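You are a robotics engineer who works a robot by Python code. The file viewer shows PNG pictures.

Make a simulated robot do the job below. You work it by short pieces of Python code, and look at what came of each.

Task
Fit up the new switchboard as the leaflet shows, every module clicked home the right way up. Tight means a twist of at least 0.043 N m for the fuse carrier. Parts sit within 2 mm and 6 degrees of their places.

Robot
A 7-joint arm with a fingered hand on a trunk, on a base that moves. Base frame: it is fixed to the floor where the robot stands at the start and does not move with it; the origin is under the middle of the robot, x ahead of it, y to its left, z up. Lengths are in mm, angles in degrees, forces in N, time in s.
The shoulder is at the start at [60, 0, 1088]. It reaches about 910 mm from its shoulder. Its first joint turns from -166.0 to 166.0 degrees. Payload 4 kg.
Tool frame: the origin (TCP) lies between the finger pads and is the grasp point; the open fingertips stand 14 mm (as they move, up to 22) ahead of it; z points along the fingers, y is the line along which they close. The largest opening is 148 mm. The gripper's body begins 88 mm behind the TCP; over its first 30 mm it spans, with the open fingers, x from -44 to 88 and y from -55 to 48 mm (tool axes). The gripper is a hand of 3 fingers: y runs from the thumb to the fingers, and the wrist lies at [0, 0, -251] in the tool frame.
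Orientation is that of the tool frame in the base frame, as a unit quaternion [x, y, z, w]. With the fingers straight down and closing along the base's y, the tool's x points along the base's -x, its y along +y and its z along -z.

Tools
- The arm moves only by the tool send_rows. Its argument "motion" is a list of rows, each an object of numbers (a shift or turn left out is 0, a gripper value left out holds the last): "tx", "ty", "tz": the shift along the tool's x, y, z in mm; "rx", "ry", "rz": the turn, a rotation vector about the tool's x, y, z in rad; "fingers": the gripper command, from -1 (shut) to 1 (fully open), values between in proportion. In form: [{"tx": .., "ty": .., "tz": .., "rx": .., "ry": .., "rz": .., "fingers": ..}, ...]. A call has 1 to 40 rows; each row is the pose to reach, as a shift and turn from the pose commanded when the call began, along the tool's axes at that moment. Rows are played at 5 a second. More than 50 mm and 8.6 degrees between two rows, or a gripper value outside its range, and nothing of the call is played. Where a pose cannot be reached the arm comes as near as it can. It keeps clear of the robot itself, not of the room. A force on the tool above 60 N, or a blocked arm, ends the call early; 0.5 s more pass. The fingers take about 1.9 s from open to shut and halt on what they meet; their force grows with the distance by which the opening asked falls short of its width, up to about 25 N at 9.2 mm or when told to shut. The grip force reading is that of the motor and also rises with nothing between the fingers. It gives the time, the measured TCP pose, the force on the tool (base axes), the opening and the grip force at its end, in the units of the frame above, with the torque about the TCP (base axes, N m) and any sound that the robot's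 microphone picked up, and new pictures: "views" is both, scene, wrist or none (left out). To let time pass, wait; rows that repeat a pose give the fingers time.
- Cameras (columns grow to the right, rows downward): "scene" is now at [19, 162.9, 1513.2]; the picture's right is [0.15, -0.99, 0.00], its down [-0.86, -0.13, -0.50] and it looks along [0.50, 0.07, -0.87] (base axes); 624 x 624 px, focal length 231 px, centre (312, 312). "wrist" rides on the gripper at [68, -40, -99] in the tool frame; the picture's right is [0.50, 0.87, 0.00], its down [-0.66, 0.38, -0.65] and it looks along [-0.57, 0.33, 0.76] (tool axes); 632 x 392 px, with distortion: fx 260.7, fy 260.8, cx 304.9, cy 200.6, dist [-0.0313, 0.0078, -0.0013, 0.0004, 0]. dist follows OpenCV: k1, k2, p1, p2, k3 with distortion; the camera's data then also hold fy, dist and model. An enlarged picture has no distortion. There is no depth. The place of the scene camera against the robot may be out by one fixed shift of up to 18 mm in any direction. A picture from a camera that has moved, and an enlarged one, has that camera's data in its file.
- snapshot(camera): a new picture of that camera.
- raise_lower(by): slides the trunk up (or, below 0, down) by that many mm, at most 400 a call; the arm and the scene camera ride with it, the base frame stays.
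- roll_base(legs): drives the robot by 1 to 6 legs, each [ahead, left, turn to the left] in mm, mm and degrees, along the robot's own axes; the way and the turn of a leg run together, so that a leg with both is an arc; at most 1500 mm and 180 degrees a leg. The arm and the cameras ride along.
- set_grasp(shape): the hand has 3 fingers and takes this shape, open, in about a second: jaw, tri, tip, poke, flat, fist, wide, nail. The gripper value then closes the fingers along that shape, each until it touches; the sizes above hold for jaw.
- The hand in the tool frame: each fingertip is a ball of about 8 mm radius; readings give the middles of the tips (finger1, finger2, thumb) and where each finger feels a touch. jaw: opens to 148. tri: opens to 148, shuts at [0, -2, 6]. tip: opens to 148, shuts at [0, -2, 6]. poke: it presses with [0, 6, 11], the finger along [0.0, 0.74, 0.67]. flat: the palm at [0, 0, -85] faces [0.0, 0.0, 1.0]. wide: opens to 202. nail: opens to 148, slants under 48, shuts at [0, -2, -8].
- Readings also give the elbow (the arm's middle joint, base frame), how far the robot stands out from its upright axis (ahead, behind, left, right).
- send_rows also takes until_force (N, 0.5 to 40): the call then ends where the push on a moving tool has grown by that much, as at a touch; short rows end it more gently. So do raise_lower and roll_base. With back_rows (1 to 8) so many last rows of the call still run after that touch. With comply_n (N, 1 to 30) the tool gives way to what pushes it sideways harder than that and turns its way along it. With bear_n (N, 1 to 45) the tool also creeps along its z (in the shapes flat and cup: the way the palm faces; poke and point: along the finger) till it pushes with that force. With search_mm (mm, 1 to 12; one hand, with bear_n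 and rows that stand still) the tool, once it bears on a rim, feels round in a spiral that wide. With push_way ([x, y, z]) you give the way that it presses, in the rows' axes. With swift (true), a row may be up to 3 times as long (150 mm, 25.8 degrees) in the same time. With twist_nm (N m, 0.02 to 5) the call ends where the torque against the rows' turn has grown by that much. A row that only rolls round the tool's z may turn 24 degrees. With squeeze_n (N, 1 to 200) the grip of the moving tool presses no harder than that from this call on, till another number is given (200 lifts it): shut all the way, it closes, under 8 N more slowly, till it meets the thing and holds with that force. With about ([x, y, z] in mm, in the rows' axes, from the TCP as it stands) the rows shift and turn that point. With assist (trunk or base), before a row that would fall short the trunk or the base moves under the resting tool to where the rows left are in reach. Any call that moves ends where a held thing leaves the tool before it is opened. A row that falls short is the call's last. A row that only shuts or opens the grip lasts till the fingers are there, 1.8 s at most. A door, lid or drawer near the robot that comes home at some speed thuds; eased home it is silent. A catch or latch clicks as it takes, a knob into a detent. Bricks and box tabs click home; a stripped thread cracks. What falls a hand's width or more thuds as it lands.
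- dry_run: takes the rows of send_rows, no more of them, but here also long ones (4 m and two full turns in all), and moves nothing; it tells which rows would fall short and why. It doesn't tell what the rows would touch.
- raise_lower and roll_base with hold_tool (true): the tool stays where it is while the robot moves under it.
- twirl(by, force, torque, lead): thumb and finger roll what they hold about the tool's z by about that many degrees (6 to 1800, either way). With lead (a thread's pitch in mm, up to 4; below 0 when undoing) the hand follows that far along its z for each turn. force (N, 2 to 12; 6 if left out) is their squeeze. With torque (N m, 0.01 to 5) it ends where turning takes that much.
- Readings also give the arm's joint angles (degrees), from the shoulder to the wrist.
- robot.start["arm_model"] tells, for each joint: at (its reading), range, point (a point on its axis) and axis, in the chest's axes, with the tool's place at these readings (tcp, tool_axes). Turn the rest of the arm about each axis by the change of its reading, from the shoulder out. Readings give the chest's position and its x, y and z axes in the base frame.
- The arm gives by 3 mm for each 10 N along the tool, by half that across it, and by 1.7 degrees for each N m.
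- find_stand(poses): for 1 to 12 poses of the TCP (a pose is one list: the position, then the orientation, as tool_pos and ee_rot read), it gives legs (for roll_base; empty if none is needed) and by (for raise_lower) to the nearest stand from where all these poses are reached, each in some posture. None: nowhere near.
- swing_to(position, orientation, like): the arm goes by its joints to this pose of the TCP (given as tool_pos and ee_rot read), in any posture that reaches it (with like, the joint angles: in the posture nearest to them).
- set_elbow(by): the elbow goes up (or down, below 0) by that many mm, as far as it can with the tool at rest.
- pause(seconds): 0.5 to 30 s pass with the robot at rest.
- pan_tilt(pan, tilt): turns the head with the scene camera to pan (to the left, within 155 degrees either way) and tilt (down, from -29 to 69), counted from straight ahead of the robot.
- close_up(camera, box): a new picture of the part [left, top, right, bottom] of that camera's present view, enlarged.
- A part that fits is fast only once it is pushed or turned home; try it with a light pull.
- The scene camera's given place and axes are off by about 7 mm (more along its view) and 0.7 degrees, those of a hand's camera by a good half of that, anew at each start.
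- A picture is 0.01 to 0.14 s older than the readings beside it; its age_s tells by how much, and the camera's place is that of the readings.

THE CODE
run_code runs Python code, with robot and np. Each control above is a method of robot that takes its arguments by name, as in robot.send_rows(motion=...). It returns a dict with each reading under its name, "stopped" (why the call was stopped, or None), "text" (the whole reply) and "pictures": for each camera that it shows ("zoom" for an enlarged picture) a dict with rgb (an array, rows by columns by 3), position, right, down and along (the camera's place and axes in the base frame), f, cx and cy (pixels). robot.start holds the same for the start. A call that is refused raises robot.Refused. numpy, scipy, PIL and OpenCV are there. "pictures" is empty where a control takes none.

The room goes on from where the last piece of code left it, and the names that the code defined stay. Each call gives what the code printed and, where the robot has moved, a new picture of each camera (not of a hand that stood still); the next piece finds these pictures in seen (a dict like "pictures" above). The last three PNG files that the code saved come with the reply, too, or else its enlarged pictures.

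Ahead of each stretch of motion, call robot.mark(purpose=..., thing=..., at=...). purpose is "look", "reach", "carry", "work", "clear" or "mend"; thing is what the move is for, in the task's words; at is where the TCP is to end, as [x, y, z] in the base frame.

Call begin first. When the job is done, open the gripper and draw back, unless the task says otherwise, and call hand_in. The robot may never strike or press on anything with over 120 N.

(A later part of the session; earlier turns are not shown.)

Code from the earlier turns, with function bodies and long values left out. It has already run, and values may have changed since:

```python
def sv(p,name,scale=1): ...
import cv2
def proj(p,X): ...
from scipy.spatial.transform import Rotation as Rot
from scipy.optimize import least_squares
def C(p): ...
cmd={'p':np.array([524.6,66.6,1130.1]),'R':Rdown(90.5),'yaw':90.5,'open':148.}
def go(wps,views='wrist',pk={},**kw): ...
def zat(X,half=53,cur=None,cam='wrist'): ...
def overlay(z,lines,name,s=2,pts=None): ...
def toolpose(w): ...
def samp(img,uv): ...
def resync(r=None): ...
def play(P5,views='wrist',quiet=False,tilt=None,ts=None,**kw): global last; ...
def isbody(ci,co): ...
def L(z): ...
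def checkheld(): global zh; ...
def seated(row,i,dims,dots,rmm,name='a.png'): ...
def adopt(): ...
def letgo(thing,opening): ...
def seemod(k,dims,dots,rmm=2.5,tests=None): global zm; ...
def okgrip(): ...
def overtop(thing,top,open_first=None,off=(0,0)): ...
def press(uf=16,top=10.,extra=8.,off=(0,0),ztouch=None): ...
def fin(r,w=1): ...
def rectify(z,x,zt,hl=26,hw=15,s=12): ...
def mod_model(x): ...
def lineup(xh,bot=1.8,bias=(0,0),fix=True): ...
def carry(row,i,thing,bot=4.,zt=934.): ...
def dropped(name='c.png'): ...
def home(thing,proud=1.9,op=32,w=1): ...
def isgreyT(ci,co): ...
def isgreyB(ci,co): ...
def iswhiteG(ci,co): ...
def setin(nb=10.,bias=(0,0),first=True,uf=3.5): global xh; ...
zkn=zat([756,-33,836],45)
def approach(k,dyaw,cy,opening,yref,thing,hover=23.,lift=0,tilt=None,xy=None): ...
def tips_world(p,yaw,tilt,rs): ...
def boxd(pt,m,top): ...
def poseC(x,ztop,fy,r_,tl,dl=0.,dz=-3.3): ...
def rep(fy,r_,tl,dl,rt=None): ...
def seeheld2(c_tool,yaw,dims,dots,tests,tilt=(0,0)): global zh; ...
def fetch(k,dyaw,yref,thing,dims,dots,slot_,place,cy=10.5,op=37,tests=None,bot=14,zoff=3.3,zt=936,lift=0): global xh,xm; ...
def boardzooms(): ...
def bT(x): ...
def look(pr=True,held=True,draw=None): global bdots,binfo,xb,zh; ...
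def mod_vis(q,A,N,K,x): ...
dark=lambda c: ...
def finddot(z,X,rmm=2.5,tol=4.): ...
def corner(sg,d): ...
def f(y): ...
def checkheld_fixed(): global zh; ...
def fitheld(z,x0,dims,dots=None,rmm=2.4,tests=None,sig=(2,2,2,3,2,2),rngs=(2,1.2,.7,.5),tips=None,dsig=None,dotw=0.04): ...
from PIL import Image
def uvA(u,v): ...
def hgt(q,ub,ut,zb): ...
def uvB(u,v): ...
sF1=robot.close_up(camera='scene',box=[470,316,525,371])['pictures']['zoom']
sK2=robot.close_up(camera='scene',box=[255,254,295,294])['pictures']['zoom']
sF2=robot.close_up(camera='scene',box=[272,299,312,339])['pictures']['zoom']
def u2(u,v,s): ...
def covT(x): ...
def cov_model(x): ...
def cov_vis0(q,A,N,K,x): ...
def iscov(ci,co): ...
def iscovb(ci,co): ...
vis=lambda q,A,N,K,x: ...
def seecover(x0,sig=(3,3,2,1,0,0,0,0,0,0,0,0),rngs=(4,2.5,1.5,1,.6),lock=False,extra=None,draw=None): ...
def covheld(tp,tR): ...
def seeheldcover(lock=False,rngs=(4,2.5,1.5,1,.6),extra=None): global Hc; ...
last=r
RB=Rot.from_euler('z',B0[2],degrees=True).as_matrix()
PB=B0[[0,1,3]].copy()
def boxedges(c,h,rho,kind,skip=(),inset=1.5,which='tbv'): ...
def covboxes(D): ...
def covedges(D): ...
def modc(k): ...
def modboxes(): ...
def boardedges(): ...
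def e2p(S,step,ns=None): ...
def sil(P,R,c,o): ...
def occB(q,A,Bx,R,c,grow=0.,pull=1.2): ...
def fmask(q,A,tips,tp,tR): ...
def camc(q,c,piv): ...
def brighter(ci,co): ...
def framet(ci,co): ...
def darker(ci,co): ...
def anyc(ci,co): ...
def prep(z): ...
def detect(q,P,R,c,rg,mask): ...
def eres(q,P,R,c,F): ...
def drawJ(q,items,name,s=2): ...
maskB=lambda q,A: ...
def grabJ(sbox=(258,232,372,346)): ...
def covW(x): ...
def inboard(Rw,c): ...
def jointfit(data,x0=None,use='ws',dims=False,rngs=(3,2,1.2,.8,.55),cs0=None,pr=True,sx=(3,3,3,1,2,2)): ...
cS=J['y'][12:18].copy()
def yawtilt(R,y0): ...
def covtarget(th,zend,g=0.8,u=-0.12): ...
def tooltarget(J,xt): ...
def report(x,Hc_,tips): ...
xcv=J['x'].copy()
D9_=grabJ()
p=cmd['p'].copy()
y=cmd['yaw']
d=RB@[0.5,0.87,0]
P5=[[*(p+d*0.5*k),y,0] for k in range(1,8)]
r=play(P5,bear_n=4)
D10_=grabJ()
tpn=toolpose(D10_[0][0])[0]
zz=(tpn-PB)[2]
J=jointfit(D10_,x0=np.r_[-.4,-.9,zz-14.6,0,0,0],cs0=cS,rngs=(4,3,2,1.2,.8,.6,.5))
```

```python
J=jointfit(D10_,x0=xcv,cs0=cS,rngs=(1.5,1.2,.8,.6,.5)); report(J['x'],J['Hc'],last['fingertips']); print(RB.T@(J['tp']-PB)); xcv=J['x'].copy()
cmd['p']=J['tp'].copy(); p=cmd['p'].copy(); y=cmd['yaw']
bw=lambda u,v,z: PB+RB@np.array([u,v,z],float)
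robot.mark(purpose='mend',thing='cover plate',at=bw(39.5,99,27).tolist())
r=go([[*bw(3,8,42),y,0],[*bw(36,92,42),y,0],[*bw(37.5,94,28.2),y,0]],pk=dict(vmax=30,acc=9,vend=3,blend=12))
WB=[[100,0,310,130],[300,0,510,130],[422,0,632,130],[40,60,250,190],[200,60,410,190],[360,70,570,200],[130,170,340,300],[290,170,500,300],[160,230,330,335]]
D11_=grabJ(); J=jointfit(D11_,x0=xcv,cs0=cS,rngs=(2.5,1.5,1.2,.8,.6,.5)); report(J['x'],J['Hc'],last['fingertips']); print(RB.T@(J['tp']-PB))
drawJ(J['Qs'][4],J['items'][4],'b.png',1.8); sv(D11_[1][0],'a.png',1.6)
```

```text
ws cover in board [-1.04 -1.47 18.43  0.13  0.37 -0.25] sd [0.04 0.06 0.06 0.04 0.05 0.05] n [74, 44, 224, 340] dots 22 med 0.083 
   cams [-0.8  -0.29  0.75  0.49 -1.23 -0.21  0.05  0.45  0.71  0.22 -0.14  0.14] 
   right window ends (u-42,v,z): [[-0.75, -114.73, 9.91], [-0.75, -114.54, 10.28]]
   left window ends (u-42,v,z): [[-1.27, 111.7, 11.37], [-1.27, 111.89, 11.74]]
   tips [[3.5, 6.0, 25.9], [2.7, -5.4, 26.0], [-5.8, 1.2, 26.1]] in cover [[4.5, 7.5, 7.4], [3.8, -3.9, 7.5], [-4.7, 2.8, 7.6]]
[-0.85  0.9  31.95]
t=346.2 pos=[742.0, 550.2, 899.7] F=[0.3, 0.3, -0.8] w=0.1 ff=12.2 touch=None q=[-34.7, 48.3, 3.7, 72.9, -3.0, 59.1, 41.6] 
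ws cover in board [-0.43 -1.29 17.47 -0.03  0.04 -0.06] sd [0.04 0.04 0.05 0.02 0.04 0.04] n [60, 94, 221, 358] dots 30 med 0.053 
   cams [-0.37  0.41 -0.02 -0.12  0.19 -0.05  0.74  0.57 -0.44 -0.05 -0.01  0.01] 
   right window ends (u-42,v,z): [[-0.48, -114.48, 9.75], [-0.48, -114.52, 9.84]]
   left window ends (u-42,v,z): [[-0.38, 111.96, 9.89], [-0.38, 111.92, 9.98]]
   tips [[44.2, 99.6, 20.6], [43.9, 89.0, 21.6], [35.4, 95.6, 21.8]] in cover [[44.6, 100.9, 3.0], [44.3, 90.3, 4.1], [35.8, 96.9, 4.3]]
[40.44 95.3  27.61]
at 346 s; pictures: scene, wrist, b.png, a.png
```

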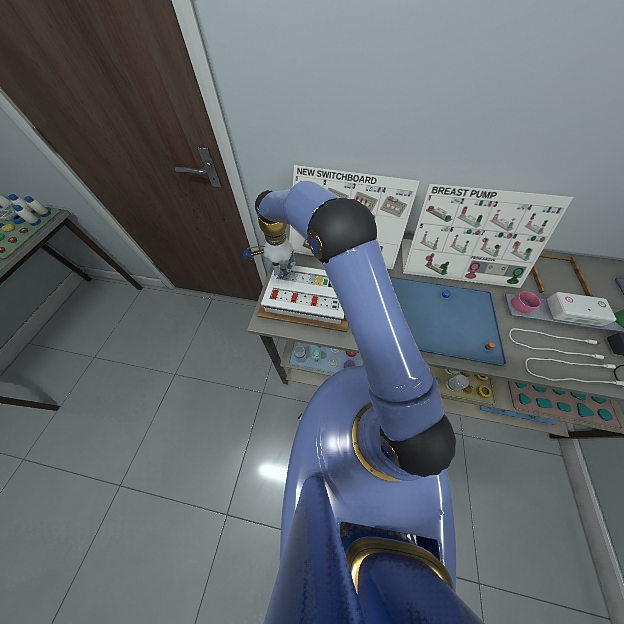

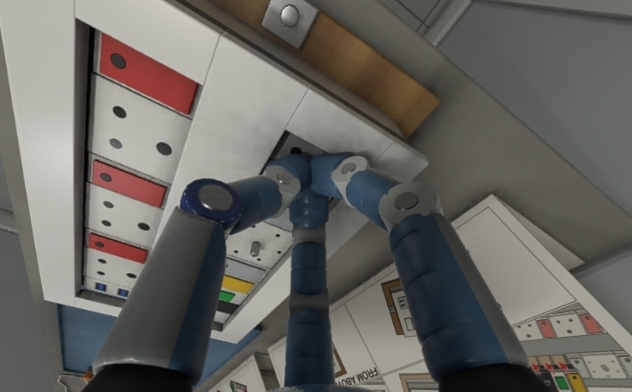

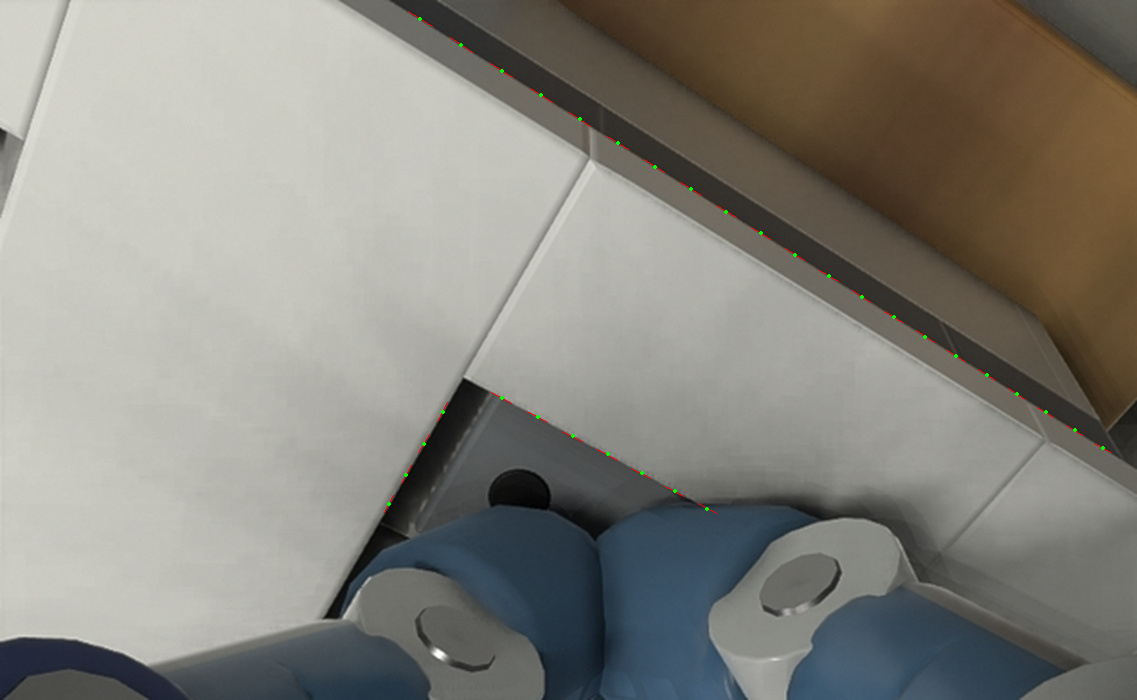

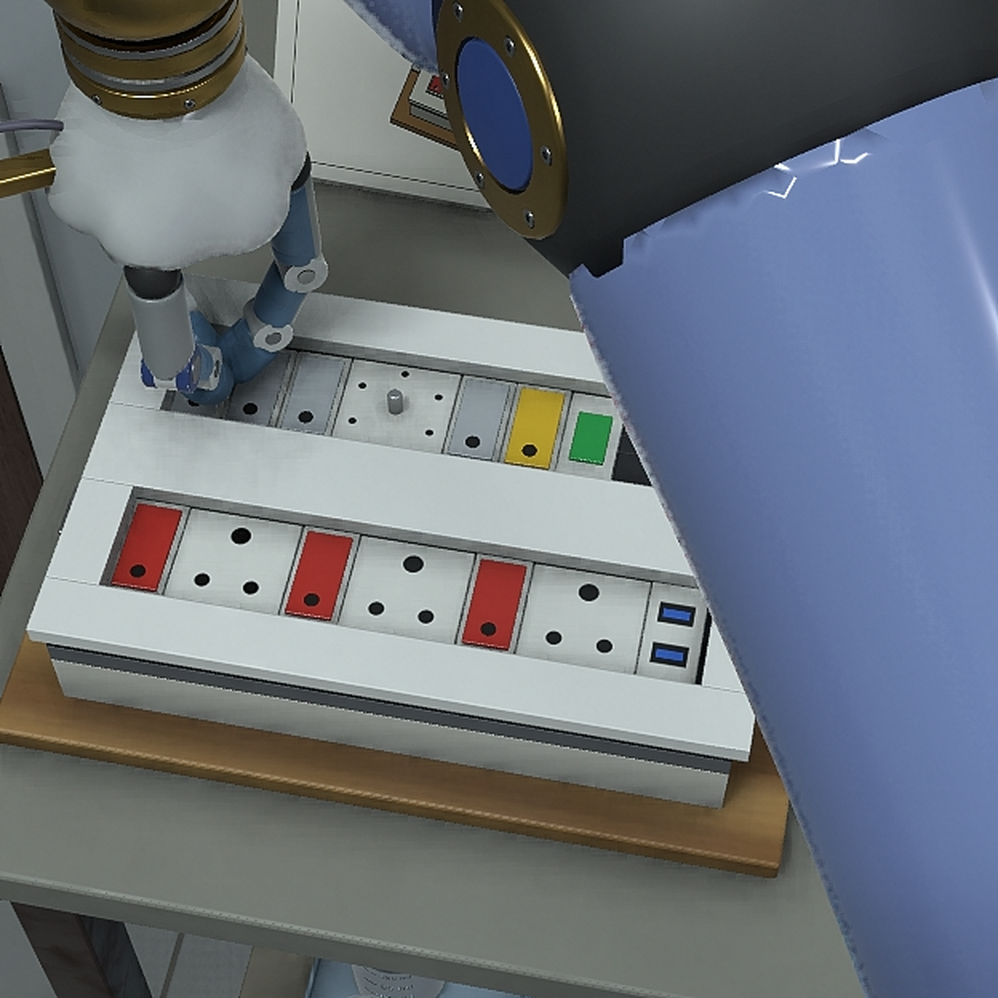

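```python
xcv=J['x'].copy(); cmd['p']=J['tp'].copy(); y=cmd['yaw']
P5=[[*bw(39,96.5,27.3),y,0],[*bw(38,97.3,27.1),y,0]]+[[*bw(38+0.38*s,97.3+s,27.1),y,0] for s in np.arange(1,6)*0.6]
r=play(P5,until_force=5); print(r['fingertips'],r['moment'])
D12_=grabJ(); sv(D12_[1][0],'a.png',1.6); sv(D12_[0][4],'b.png',1.6)
```

```text
t=347.7 pos=[741.5, 554.6, 897.6] F=[-0.1, -0.7, 0.6] w=0.1 ff=12.4 touch=None q=[-35.1, 48.8, 3.7, 72.2, -3.0, 59.3, 42.0] 
[[4.3, 3.8, 7.0], [-6.3, 3.5, 6.0], [0.3, -5.0, 5.8]] [0.02, 0.03, -0.01]
at 348 s; pictures: scene, wrist, a.png, b.png
```

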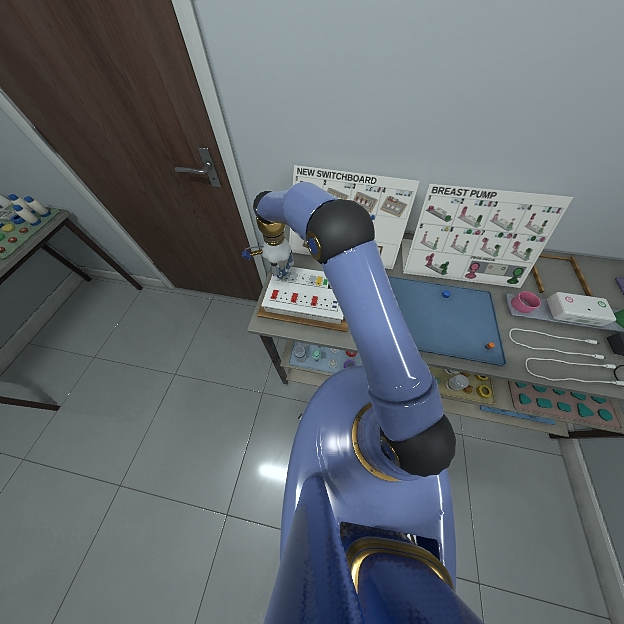

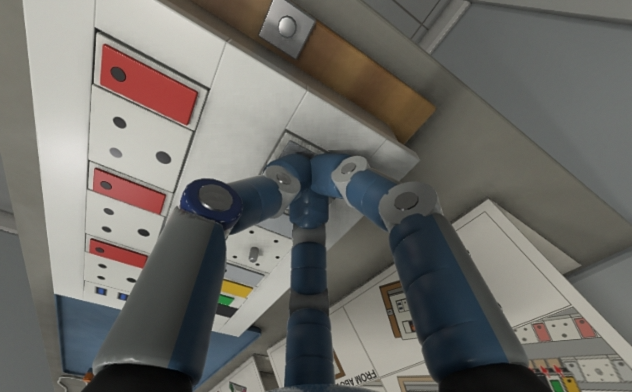

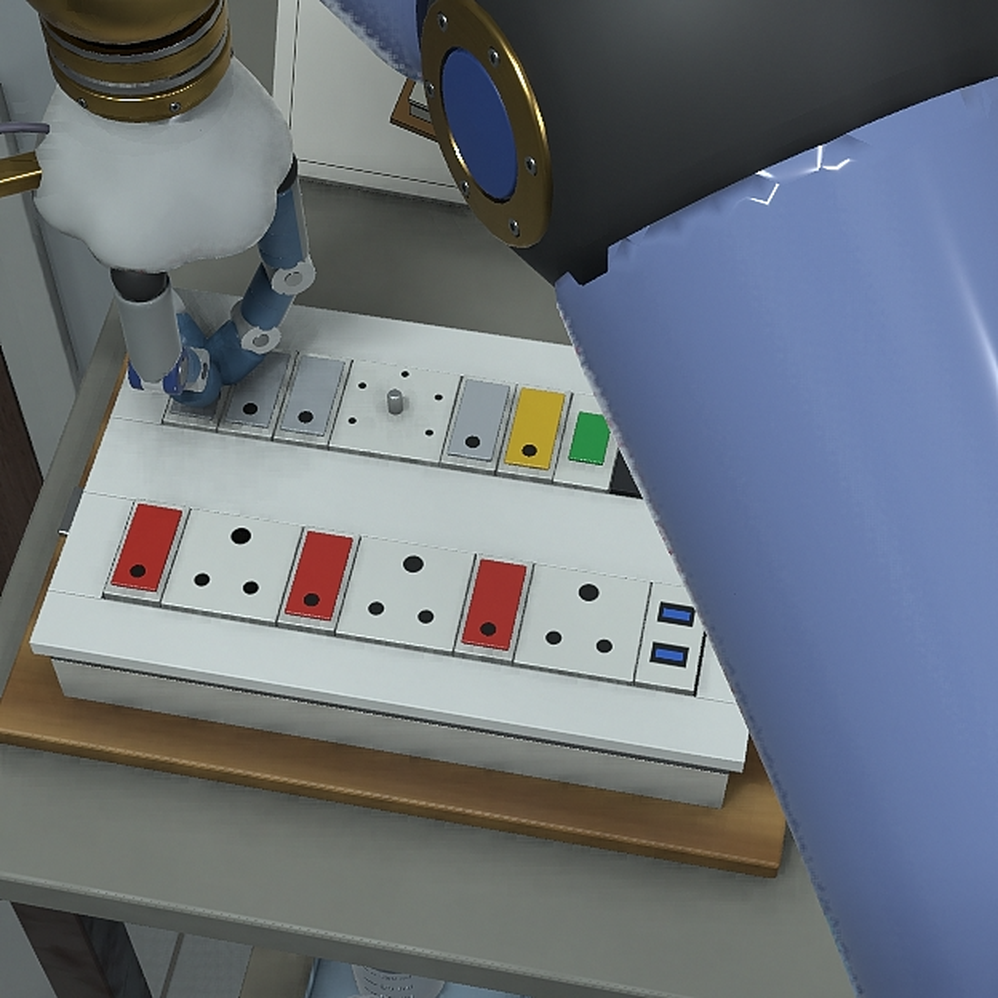

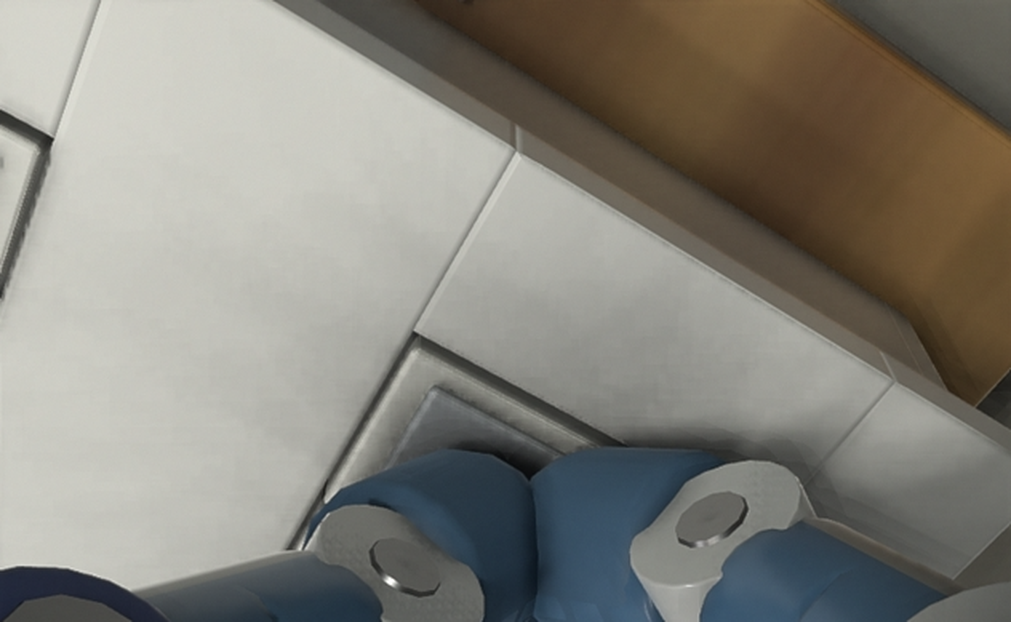

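```python
J=jointfit(D12_,x0=np.array([0,-.3,7.8,0,0,0.]),cs0=cS,rngs=(2.5,1.5,1.2,.8,.6,.5)); print(RB.T@(J['tp']-PB)); xcv=J['x'].copy()
cmd['p']=J['tp'].copy(); y=cmd['yaw']
robot.mark(purpose='work',thing='cover plate',at=bw(0,0,22).tolist())
r=go([[*bw(33,97,37),y,0],[*bw(2,25,36),y,0],[*bw(0,0,28),y,0]],pk=dict(vmax=30,acc=9,vend=3,blend=14),views='none')
p=cmd['p'].copy()
r=play([[*p[:2],PB[2]+z_,y,0] for z_ in (25.5,23,20.5,18,15.5,13)],until_force=16)
if r['stopped']: resync()
print(r['text'])
```

```text
ws cover in board [ 0.1  -0.13  7.56  0.12 -0.03 -0.17] sd [0.05 0.05 0.08 0.03 0.07 0.05] n [56, 23, 175, 256] dots 29 med 0.029 
   cams [ 0.6   0.2  -0.37  0.06 -0.24  0.05  0.81  0.62 -0.4  -0.08 -0.14  0.04] 
[ 39.03 100.16  26.89]
t=349.5 pos=[697.8, 457.1, 899.6] F=[0.0, -0.2, -0.4] w=0.1 ff=12.0 touch=None q=[-28.7, 34.9, 3.5, 98.5, -2.5, 46.9, 36.1] 
t=351.3 pos=[697.7, 457.6, 893.9] F=[0.8, -0.4, 3.1] w=0.1 ff=12.0 touch=None q=[-28.7, 35.5, 3.4, 98.5, -2.5, 46.2, 36.1] ['heard: snap', "stopped in row 6: the force on the tool changed by as much as was asked; the commanded pose now lies on the row's line, as far along as the tool got"]
t: 351.3
tool_pos: [697.7, 457.6, 893.9]
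ee_rot: [0.724, 0.69, 0.0, -0.003]
contact_force: [0.8, -0.4, 3.1]
moment: [0.04, 0.0, 0.0]
grip_width: 0.1
finger_force: 12.0
shape: jaw
fingertips: [[5.4, 4.4, 6.5], [-6.3, 3.5, 6.0], [0.3, -5.0, 5.8]]
joint angles: [-28.7, 35.5, 3.4, 98.5, -2.5, 46.2, 36.1]
elbow: [482.3, 316.0, 1338.6]
joints allow a turn about the tool's z of: [180.0, -250.0]
trunk travel left (down, up): [-525.0, 65.0]
robot x, y, heading: [225.5, 210.9, 0.1]
stands out: [530.0, 293.0, 347.0, 273.0]
chest position: [226.5, 205.8, 1089.2]
chest axes: [[1.0, 0.0015, 0.0], [-0.0015, 1.0, -0.0001], [0.0, 0.0001, 1.0]]
head pan, tilt: [8.6, 59.9]
heard: snap
stopped in row 6: the force on the tool changed by as much as was asked; the commanded pose now lies on the row's line, as far along as the tool got
at 351 s; pictures: scene, wrist
```

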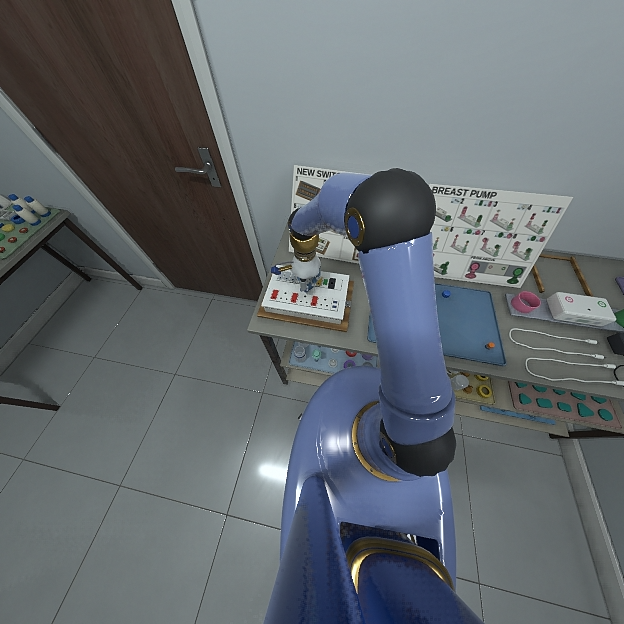

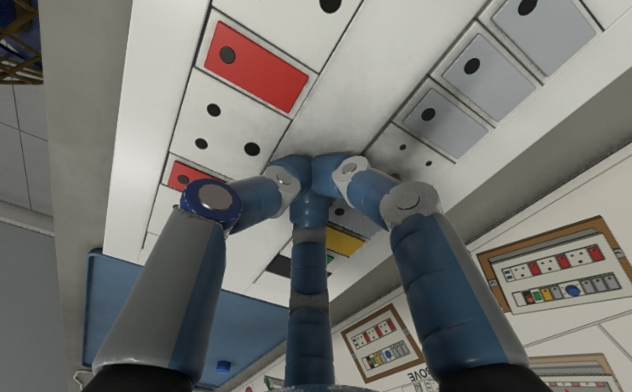

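```python
sK3=robot.close_up(camera='scene',box=[426,273,466,313])['pictures']['zoom']
sF3=robot.close_up(camera='scene',box=[470,326,510,366])['pictures']['zoom']
wK3=robot.close_up(camera='wrist',box=[190,345,262,390])['pictures']['zoom']
def crop(z,X,h,s):
    u,v=proj(C(z),X)[0]; u,v=int(u),int(v); return Image.fromarray(z['rgb']).crop((u-h,v-h,u+h,v+h)).resize((2*h*s,2*h*s),Image.LANCZOS),(u-h,v-h)
im=Image.new('RGB',(1500,1000)); offs={}
for i,(nm,z,X,h,s) in enumerate([('K2',sK2,[756,-33,835],83,3),('K3',sK3,[756,-33,835],83,3),('Kw',wK3,[756,-33,835],83,3),('F1',sF1,[597,-140,838],83,3),('F2',sF2,[597,-140,838],83,3),('F3',sF3,[597,-140,838],83,3)]):
    c_,o_=crop(z,X,h,s); im.paste(c_,((i%3)*500,(i//3)*500)); offs[nm]=(o_,((i%3)*500,(i//3)*500),z)
im.save('a.png')
from PIL import ImageEnhance
try:
    sv(zkn,'b.png',1.3)
except Exception as e: print(e)
```

```text
at 351 s; pictures: a.png, b.png
```

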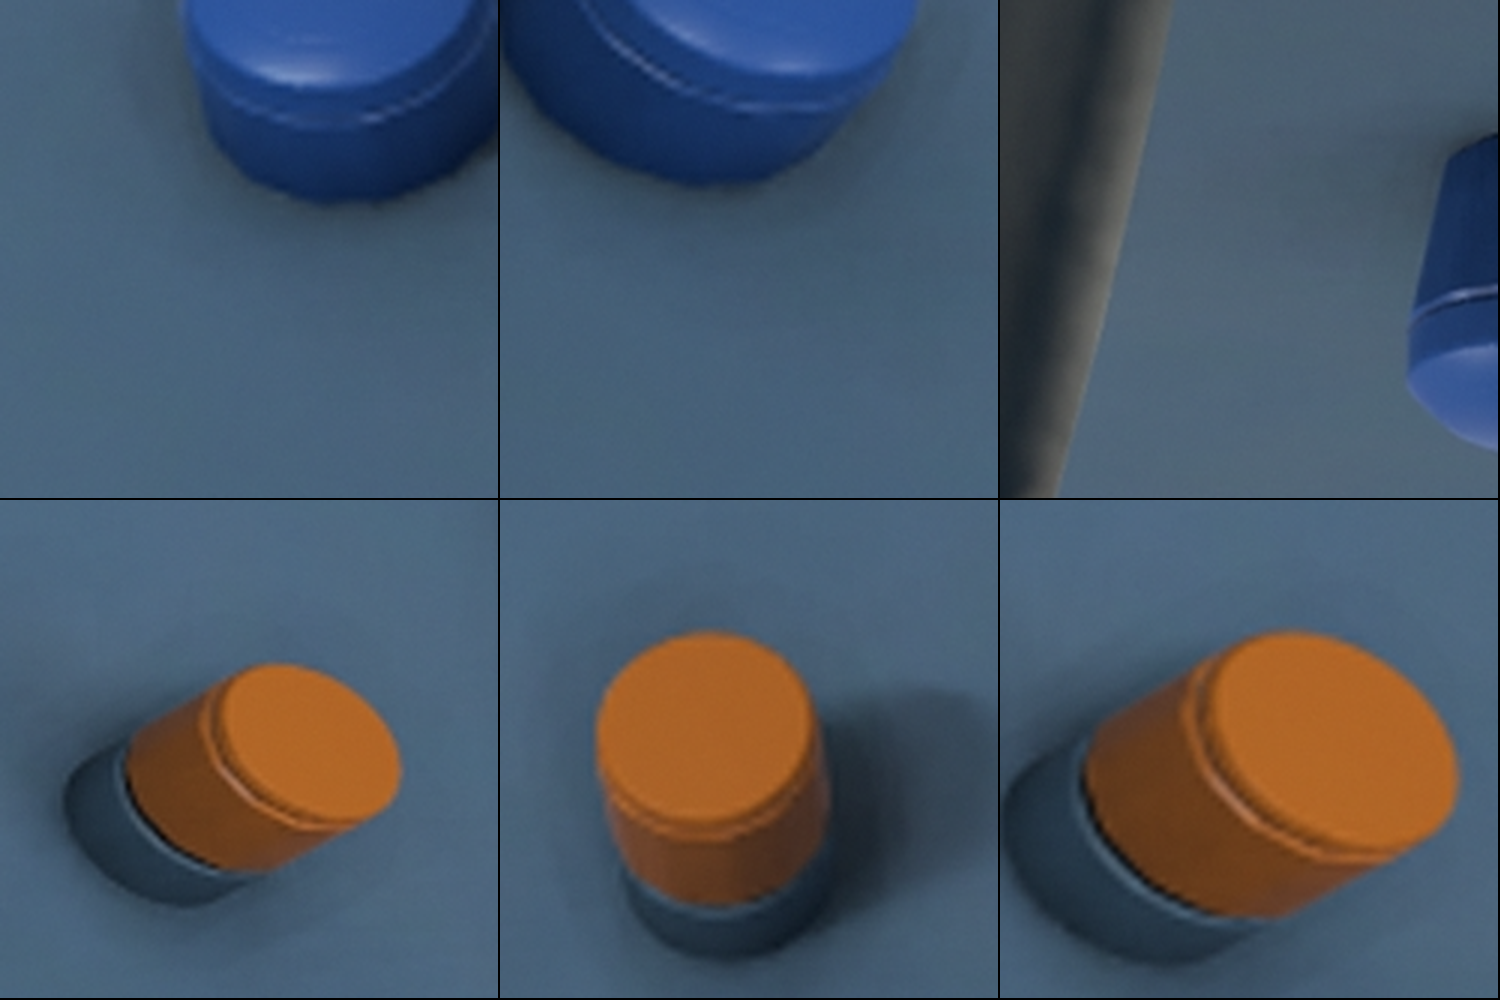

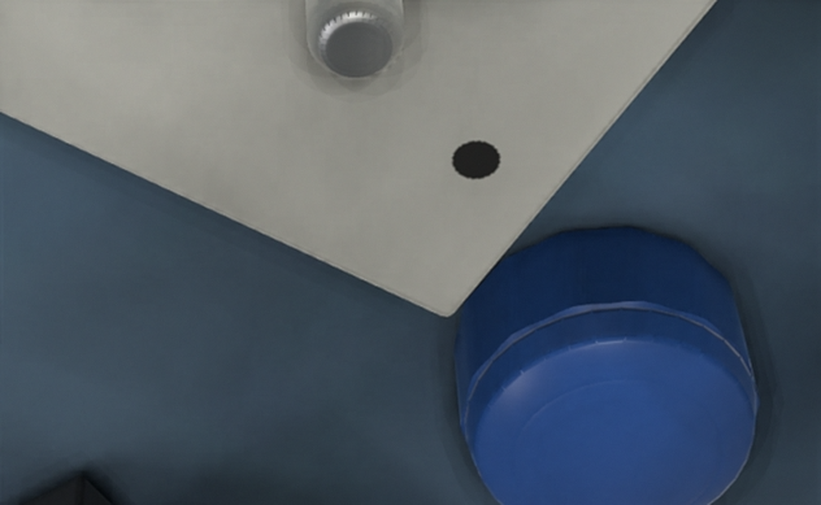

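```python
from skimage import measure as _m
```

```text
Traceback (most recent call last):
  File "code144", line 1, in <module>
    from skimage import measure as _m
ModuleNotFoundError: No module named 'skimage'
at 351 s; pictures: none, as the robot has not moved
```

```python
def chroma(z,kind):
    f=cv2.GaussianBlur(z['rgb'].astype(np.float32),(0,0),0.8); R_,G_,B_=f[...,0],f[...,1],f[...,2]; s=R_+G_+B_+12
    return (B_-G_)/s if kind=='K' else (R_-B_)/s
def contour(z,kind,thr,up=3):
    c=cv2.resize(chroma(z,kind),None,fx=up,fy=up,interpolation=cv2.INTER_CUBIC); m=(c>thr).astype(np.uint8)
    m=cv2.morphologyEx(m,cv2.MORPH_CLOSE,np.ones((7,7),np.uint8)); cs_,_=cv2.findContours(m,cv2.RETR_EXTERNAL,cv2.CHAIN_APPROX_NONE)
    c=max(cs_,key=cv2.contourArea)[:,0].astype(float); c=(c[::up*2]+.5)/up-.5; Hh,Ww=z['rgb'].shape[:2]
    return c[(c[:,0]>3)&(c[:,0]<Ww-4)&(c[:,1]>3)&(c[:,1]<Hh-4)]
AN=np.linspace(0,2*np.pi,96,endpoint=False)
def rings(x,prof):
    R=Rot.from_rotvec(np.radians([x[3],x[4],0])).as_matrix()
    return [np.array(x[:3])+np.stack([r_*np.cos(AN),r_*np.sin(AN),np.full(96,z_)],1)@R.T for r_,z_ in prof]
from scipy.spatial import ConvexHull
def hulld(q,x,prof,pts):
    U=proj(q,np.vstack(rings(x,prof))); E=ConvexHull(U).equations
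    return (pts@E[:,:2].T+E[:,2]).max(1)*((np.array(x[:3])-q['position'])@q['along'])/q['f']
def showrev(q,x,prof,pts,name=None,s=2): return overlay(q,[proj(q,np.vstack([r_,r_[:1]])) for r_ in rings(x,prof)],name,s,pts)
KP=lambda d:[(d[0]-d[2],0),(d[0]-d[2]*.3,-d[2]*.3),(d[0],-d[2]),(d[0],-d[1])]
for nm,zs_,kind,thr,x0,d0 in (('knob',[sK2,sK3,wK3],'K',0.17,[770,-41,842],[11,14,1.]),('fuse',[sF1,sF2,sF3],'F',0.1,[597,-140,850],[7,14,1.])):
    ct=[contour(z,kind,thr) for z in zs_]; qq=[C(z) for z in zs_]
    def f(v):
        res=[hulld(q,np.r_[v[:3]+v[6+3*i:9+3*i],0,0],KP(v[3:6]),c)/.15 for i,(q,c) in enumerate(zip(qq,ct))]
        return np.r_[np.concatenate(res),v[6:]/1.,(v[5]-1)/.3]
    v=np.r_[x0,d0,np.zeros(9)]
    for fs in (30,5,1.5): s=least_squares(f,v,loss='soft_l1',f_scale=fs); v=s.x
    print(nm,v,np.median(np.abs(s.fun))*.15)
    im=Image.new('RGB',(1500,500))
    for i,(q,c) in enumerate(zip(qq,ct)):
        o=showrev(q,np.r_[v[:3]+v[6+3*i:9+3*i],0,0],KP(v[3:6]),c,None,2.5); u,w_=(c.mean(0)*2.5).astype(int); im.paste(o.crop((u-250,w_-250,u+250,w_+250)),(500*i,0))
    im.save('a.png' if kind=='K' else 'b.png'); globals()['v'+kind]=v
```

```text
knob [781.11 -35.41 840.25  12.45  14.27   2.41  -1.07   0.69   1.29  -0.5    1.05   0.41   3.01 -12.15  -3.48] 0.08195723554145071
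fuse [ 593.39 -137.85  848.6     7.65   13.04    0.6     0.11    0.01   -0.15    0.03   -0.17   -0.08   -0.14    0.16    0.23] 0.04497806200320263
at 351 s; pictures: a.png, b.png
```

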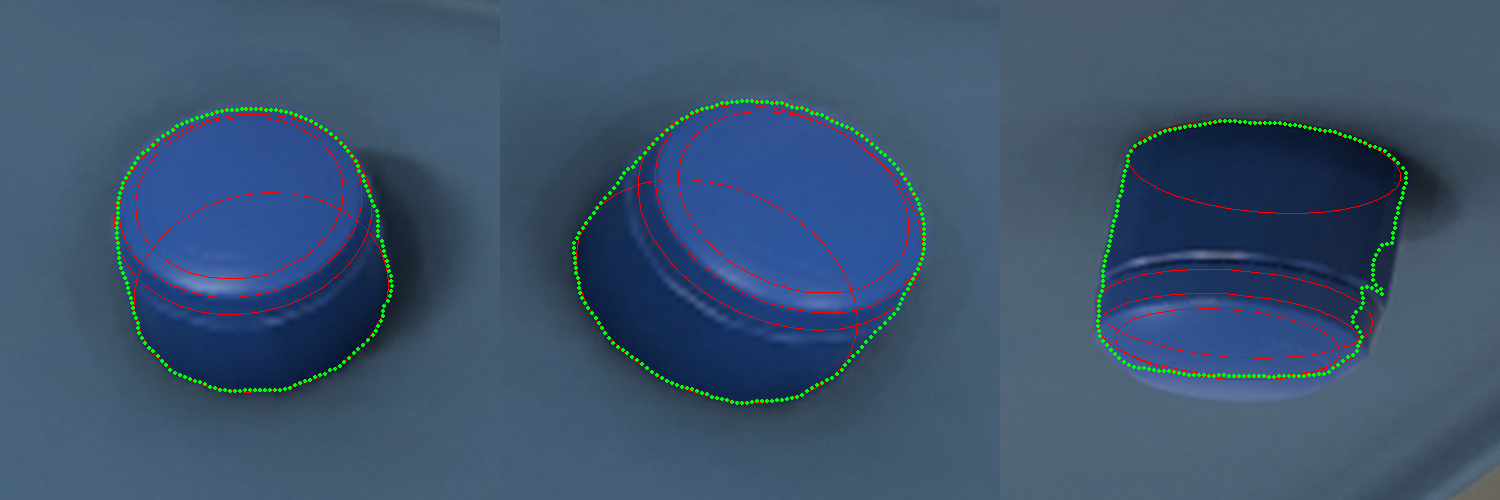

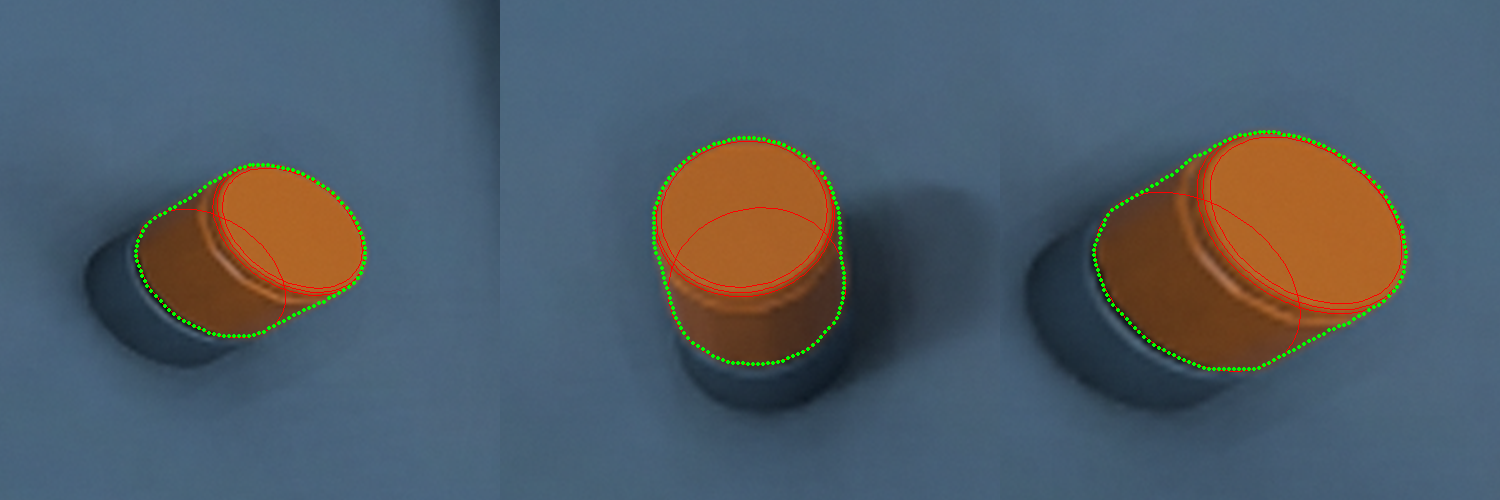

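```python
def revpts(q,x,prof,kind,rg,mask=None,step=5):
    X=np.vstack(rings(x,prof)); U=proj(q,X); hv=ConvexHull(U).vertices; U=U[np.r_[hv,hv[0]]]; X=X[np.r_[hv,hv[0]]]
    S=np.r_[0,np.cumsum(np.linalg.norm(np.diff(U,axis=0),axis=1))]; s=np.arange(0,S[-1],step)
    ip=lambda V,s:np.stack([np.interp(s%S[-1],S,V[:,j]) for j in range(V.shape[1])],1)
    u=ip(U,s); A=ip(X,s); t=ip(U,s+2)-ip(U,s-2); t/=np.linalg.norm(t,axis=1)[:,None]; n=np.stack([t[:,1],-t[:,0]],1); n*=np.sign(((u-u.mean(0))*n).sum(1))[:,None]
    sc=q['f']/((np.array(x[:3])-q['position'])@q['along']); Hh,Ww=q['rgb'].shape[:2]; ok=(u[:,0]>8)&(u[:,0]<Ww-8)&(u[:,1]>8)&(u[:,1]<Hh-8)
    if mask is not None: ok&=mask(q,A)
    R_=max(rg*sc,2); ss=np.arange(-R_-6,R_+6.1,.5); img=q['_f']
    pr=sum(samp(img,u[:,None]+n[:,None]*ss[None,:,None]+t[:,None]*k) for k in (-1.5,0,1.5))/3
    ch=((pr[...,2]-pr[...,1]) if kind=='K' else (pr[...,0]-pr[...,2]))/(pr.sum(2)+12); g=np.zeros(pr.shape[:2]); g[:,1:-1]=np.linalg.norm(pr[:,2:]-pr[:,:-2],axis=2); out=[]
    lo,dif=(0.15,0.05) if kind=='K' else (0.15,0.15)
    for i in np.where(ok)[0]:
        js=[j for j in range(8,len(ss)-8) if g[i,j]>g[i,j-1] and g[i,j]>=g[i,j+1] and g[i,j]>1.5 and ch[i,j-7]>lo and ch[i,j-7]-ch[i,j+7]>dif and ch[i,j+7]<(.2 if kind=='K' else .2)]
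        if js:
            j=max(js,key=lambda j:g[i,j]); d=.5*(g[i,j-1]-g[i,j+1])/(g[i,j-1]-2*g[i,j]+g[i,j+1]); out.append(u[i]+n[i]*(ss[j]+.5*d))
    return np.array(out).reshape(-1,2)
def revfit(qs,x0,prof,kind,sig,masks,rngs=(4,2.5,1.5,.8,.5)):
    x0=np.array(x0,float); x=x0.copy(); sig=np.array(sig,float); fr=sig>0
    for rg in rngs:
        pts=[revpts(q,x,prof(x[5:]),kind,rg,m) for q,m in zip(qs,masks)]
        def f(v):
            xx=x.copy(); xx[fr]=v; return np.r_[np.concatenate([hulld(q,xx,prof(xx[5:]),p)/.12 for q,p in zip(qs,pts) if len(p)]),(v-x0[fr])/sig[fr]]
        s=least_squares(f,x[fr],loss='cauchy',f_scale=max(1,rg*2),x_scale=sig[fr],diff_step=None); x[fr]=s.x
    sd=np.zeros(len(x)); sd[fr]=np.sqrt(np.diag(np.linalg.pinv(s.jac.T@s.jac)))
    return x,pts,sd,float(np.median(np.abs(s.fun))*.12)
def tipmask(tips,tp,tR,r0=8.6):
    def m(q,A):
        ok=np.ones(len(A),bool); o=q['position']; d=A-o; Ln=np.linalg.norm(d,axis=1); d=d/Ln[:,None]
        for t,rad in zip(tips,([.866,.5,0],[-.866,.5,0],[0,-1,0])):
            t=np.array(t); rad=np.array(rad); pts=[t,t+rad*19+[0,0,-19],rad*64+[0,0,-50]]
            for a,b,rr in zip(pts[:-1],pts[1:],(r0,11)):
                for s_ in np.linspace(0,1,8):
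                    c=tp+tR@(a+(b-a)*s_); pr=d@(c-o); ok&=~((np.linalg.norm(np.cross(d,c-o),axis=1)<rr)&(pr<Ln+4))
        return ok
    return m
xK=np.array([780.3,-34.6,841.6,0,0,12.5,14,1.8])
p=cmd['p'].copy(); y=cmd['yaw']
robot.mark(purpose='reach',thing='blue knob',at=[xK[0],xK[1],xK[2]+1.5])
r=go([[p[0]+2,p[1]-12,930,y,12],[776,-20,922,y,38],[xK[0],xK[1],xK[2]+23,y,38]],pk=dict(blend=60))
zk=zat(xK[:3]-[0,0,7],half=55); q=prep(zk); tp,tR=toolpose(zk)
x,pts,sd,med=revfit([q],xK,KP,'K',[4,4,1,0,0,.5,.5,.5],[tipmask(last['fingertips'],tp,tR)]); print(x,sd,med,len(pts[0]),'tool',tp,tp-cmd['p'])
showrev(q,x,KP(x[5:]),pts[0],'a.png',2)
```

```text
t=354.9 pos=[779.1, -33.9, 861.6] F=[-0.3, -0.1, -0.1] w=38.6 ff=0.0 touch=None q=[25.0, 48.2, -1.8, 80.7, 2.0, 51.4, -24.6] 
[741.2   33.8  962.5    0.     0.     0.01   0.02   0.01] [0.29 0.49 0.79 0.   0.   0.09 0.2  0.12] 0.00041582572351362595 168 tool [778.93 -33.92 861.99] [-1.37  0.68 -2.61]
at 355 s; pictures: scene, wrist, a.png
```

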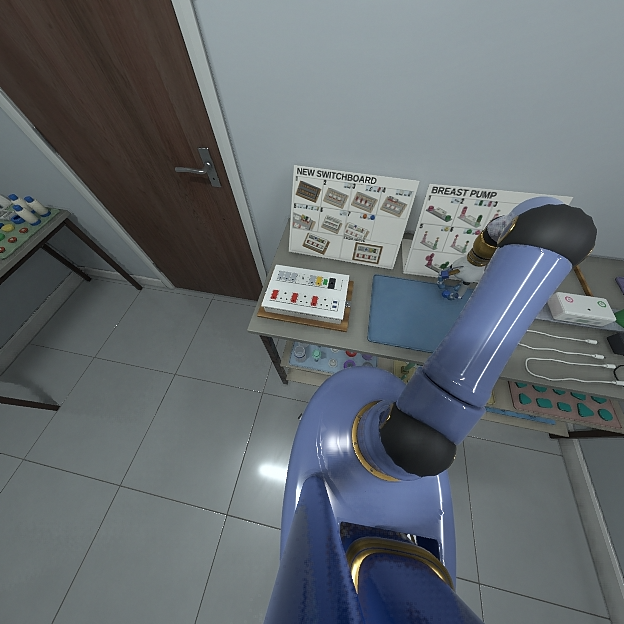

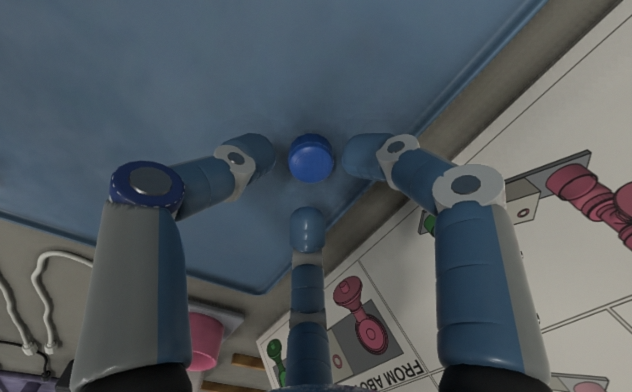

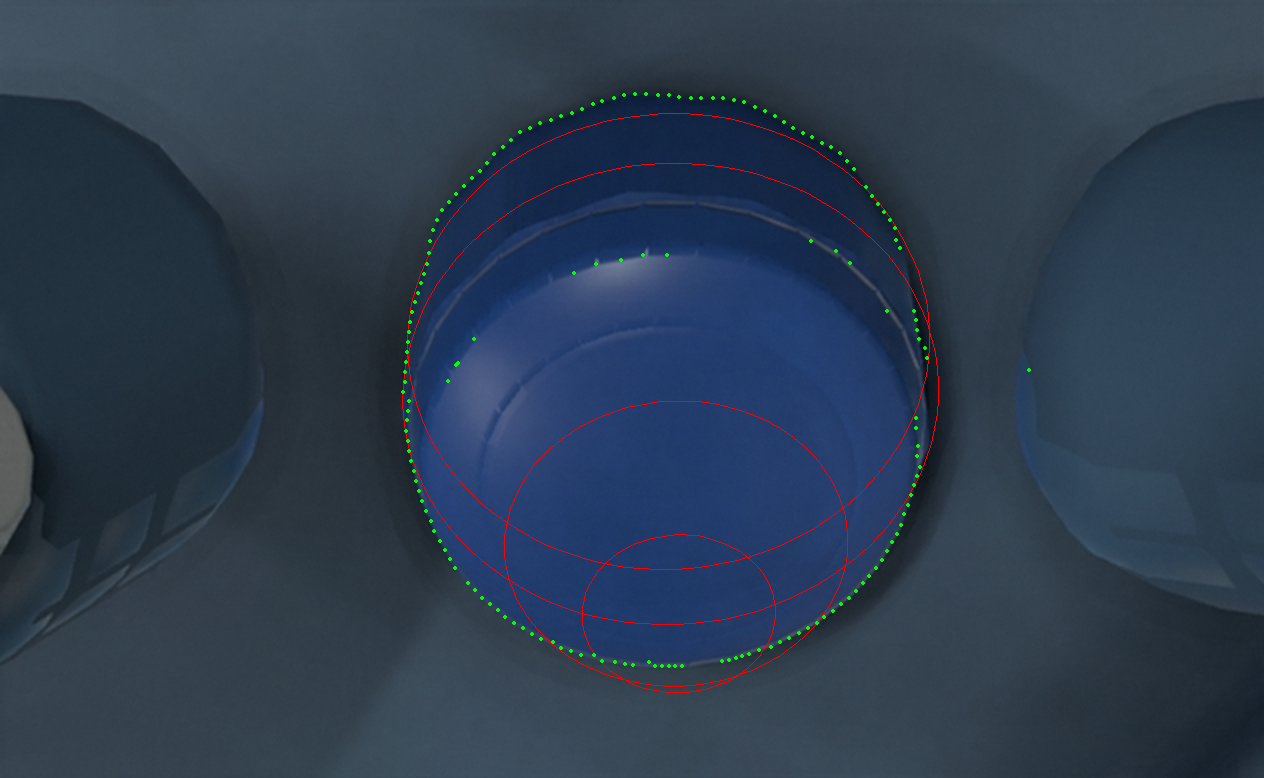

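```python
def rob(e,c): return np.sign(e)*c*np.sqrt(np.log1p((e/c)**2))
def hullpx(q,x,prof,pts):
    U=proj(q,np.vstack(rings(x,prof))); E=ConvexHull(U).equations; return (pts@E[:,:2].T+E[:,2]).max(1)
def revfit(qs,x0,prof,kind,sig,masks,rngs=(4,2.5,1.5,.8,.5),more=None):
    x0=np.array(x0,float); x=x0.copy(); sig=np.array(sig,float); fr=sig>0; scs=[q['f']/((x0[:3]-q['position'])@q['along']) for q in qs]
    for rg in rngs:
        pts=[revpts(q,x,prof(x[5:]),kind,rg,m) for q,m in zip(qs,masks)]
        def f(v):
            xx=x0.copy(); xx[fr]+=v; return np.r_[rob(np.concatenate([hullpx(q,xx,prof(xx[5:]),p)/sc/.15 for q,p,sc in zip(qs,pts,scs) if len(p)]),max(1.5,rg*2))*.5,v/sig[fr],more(xx) if more else []]
        s=least_squares(f,(x-x0)[fr],x_scale=sig[fr]); x=x0.copy(); x[fr]+=s.x
    sd=np.zeros(len(x)); sd[fr]=np.sqrt(np.diag(np.linalg.pinv(s.jac.T@s.jac)))
    return x,pts,sd,float(np.median(np.abs(s.fun))*.3)
KP=lambda d:[(d[3],0),(d[0]-.25,-d[2]),(d[0],-d[2]-.4),(d[0],-d[1]+.3),(d[0]-.3,-d[1])]
xK0=np.array([780.3,-34.6,842,0,0,12.3,14,1.2,8.5])
sK4=robot.close_up(camera='scene',box=[426,273,466,313])['pictures']['zoom']
x,pts,sd,med=revfit([q],xK0,KP,'K',[4,4,2,0,0,1,1.5,.5,.5],[tipmask(last['fingertips'],tp,tR)],more=lambda x:[(x[2]-x[6]-828)/.3]); print(x,sd,med,len(pts[0]),'tool',tp)
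showrev(q,x,KP(x[5:]),pts[0],'a.png',2); xK1=x.copy()
for z in (sK2,sK3):
    x,pts,sd,med=revfit([prep(z)],xK0,KP,'K',[4,4,2,0,0,1,1.5,.5,.5],[None],more=lambda x:[(x[2]-x[6]-828)/.3]); print(x,sd,med,len(pts[0]))
x,pts,sd,med=revfit([prep(wK3)],np.r_[784,-46,xK0[2:]],KP,'K',[8,8,2,0,0,1,1.5,.5,.5],[None],more=lambda x:[(x[2]-x[6]-828)/.3]); print(x,sd,med,len(pts[0])); showrev(prep(wK3),x,KP(x[5:]),pts[0],'b.png',2)
```

```text
[780.73 -33.25 842.61   0.     0.    12.43  14.62   1.09   8.5 ] [0.12 0.18 0.59 0.   0.   0.09 0.53 0.46 0.5 ] 0.09533546435048708 169 tool [778.93 -33.92 861.99]
[779.31 -35.04 842.22   0.     0.    12.71  14.23   1.16   8.5 ] [0.26 0.13 0.58 0.   0.   0.07 0.52 0.46 0.5 ] 0.0729549207402336 73
[779.33 -33.32 842.09   0.     0.    12.79  14.1    1.18   8.5 ] [0.26 0.19 0.57 0.   0.   0.08 0.51 0.46 0.5 ] 0.0967021217666379 80
[780.44 -29.07 842.92   0.     0.    12.52  15.02   1.     8.49] [0.23 1.   0.54 0.   0.   0.07 0.47 0.46 0.5 ] 0.0674152856966982 76
at 355 s; pictures: a.png, b.png
```

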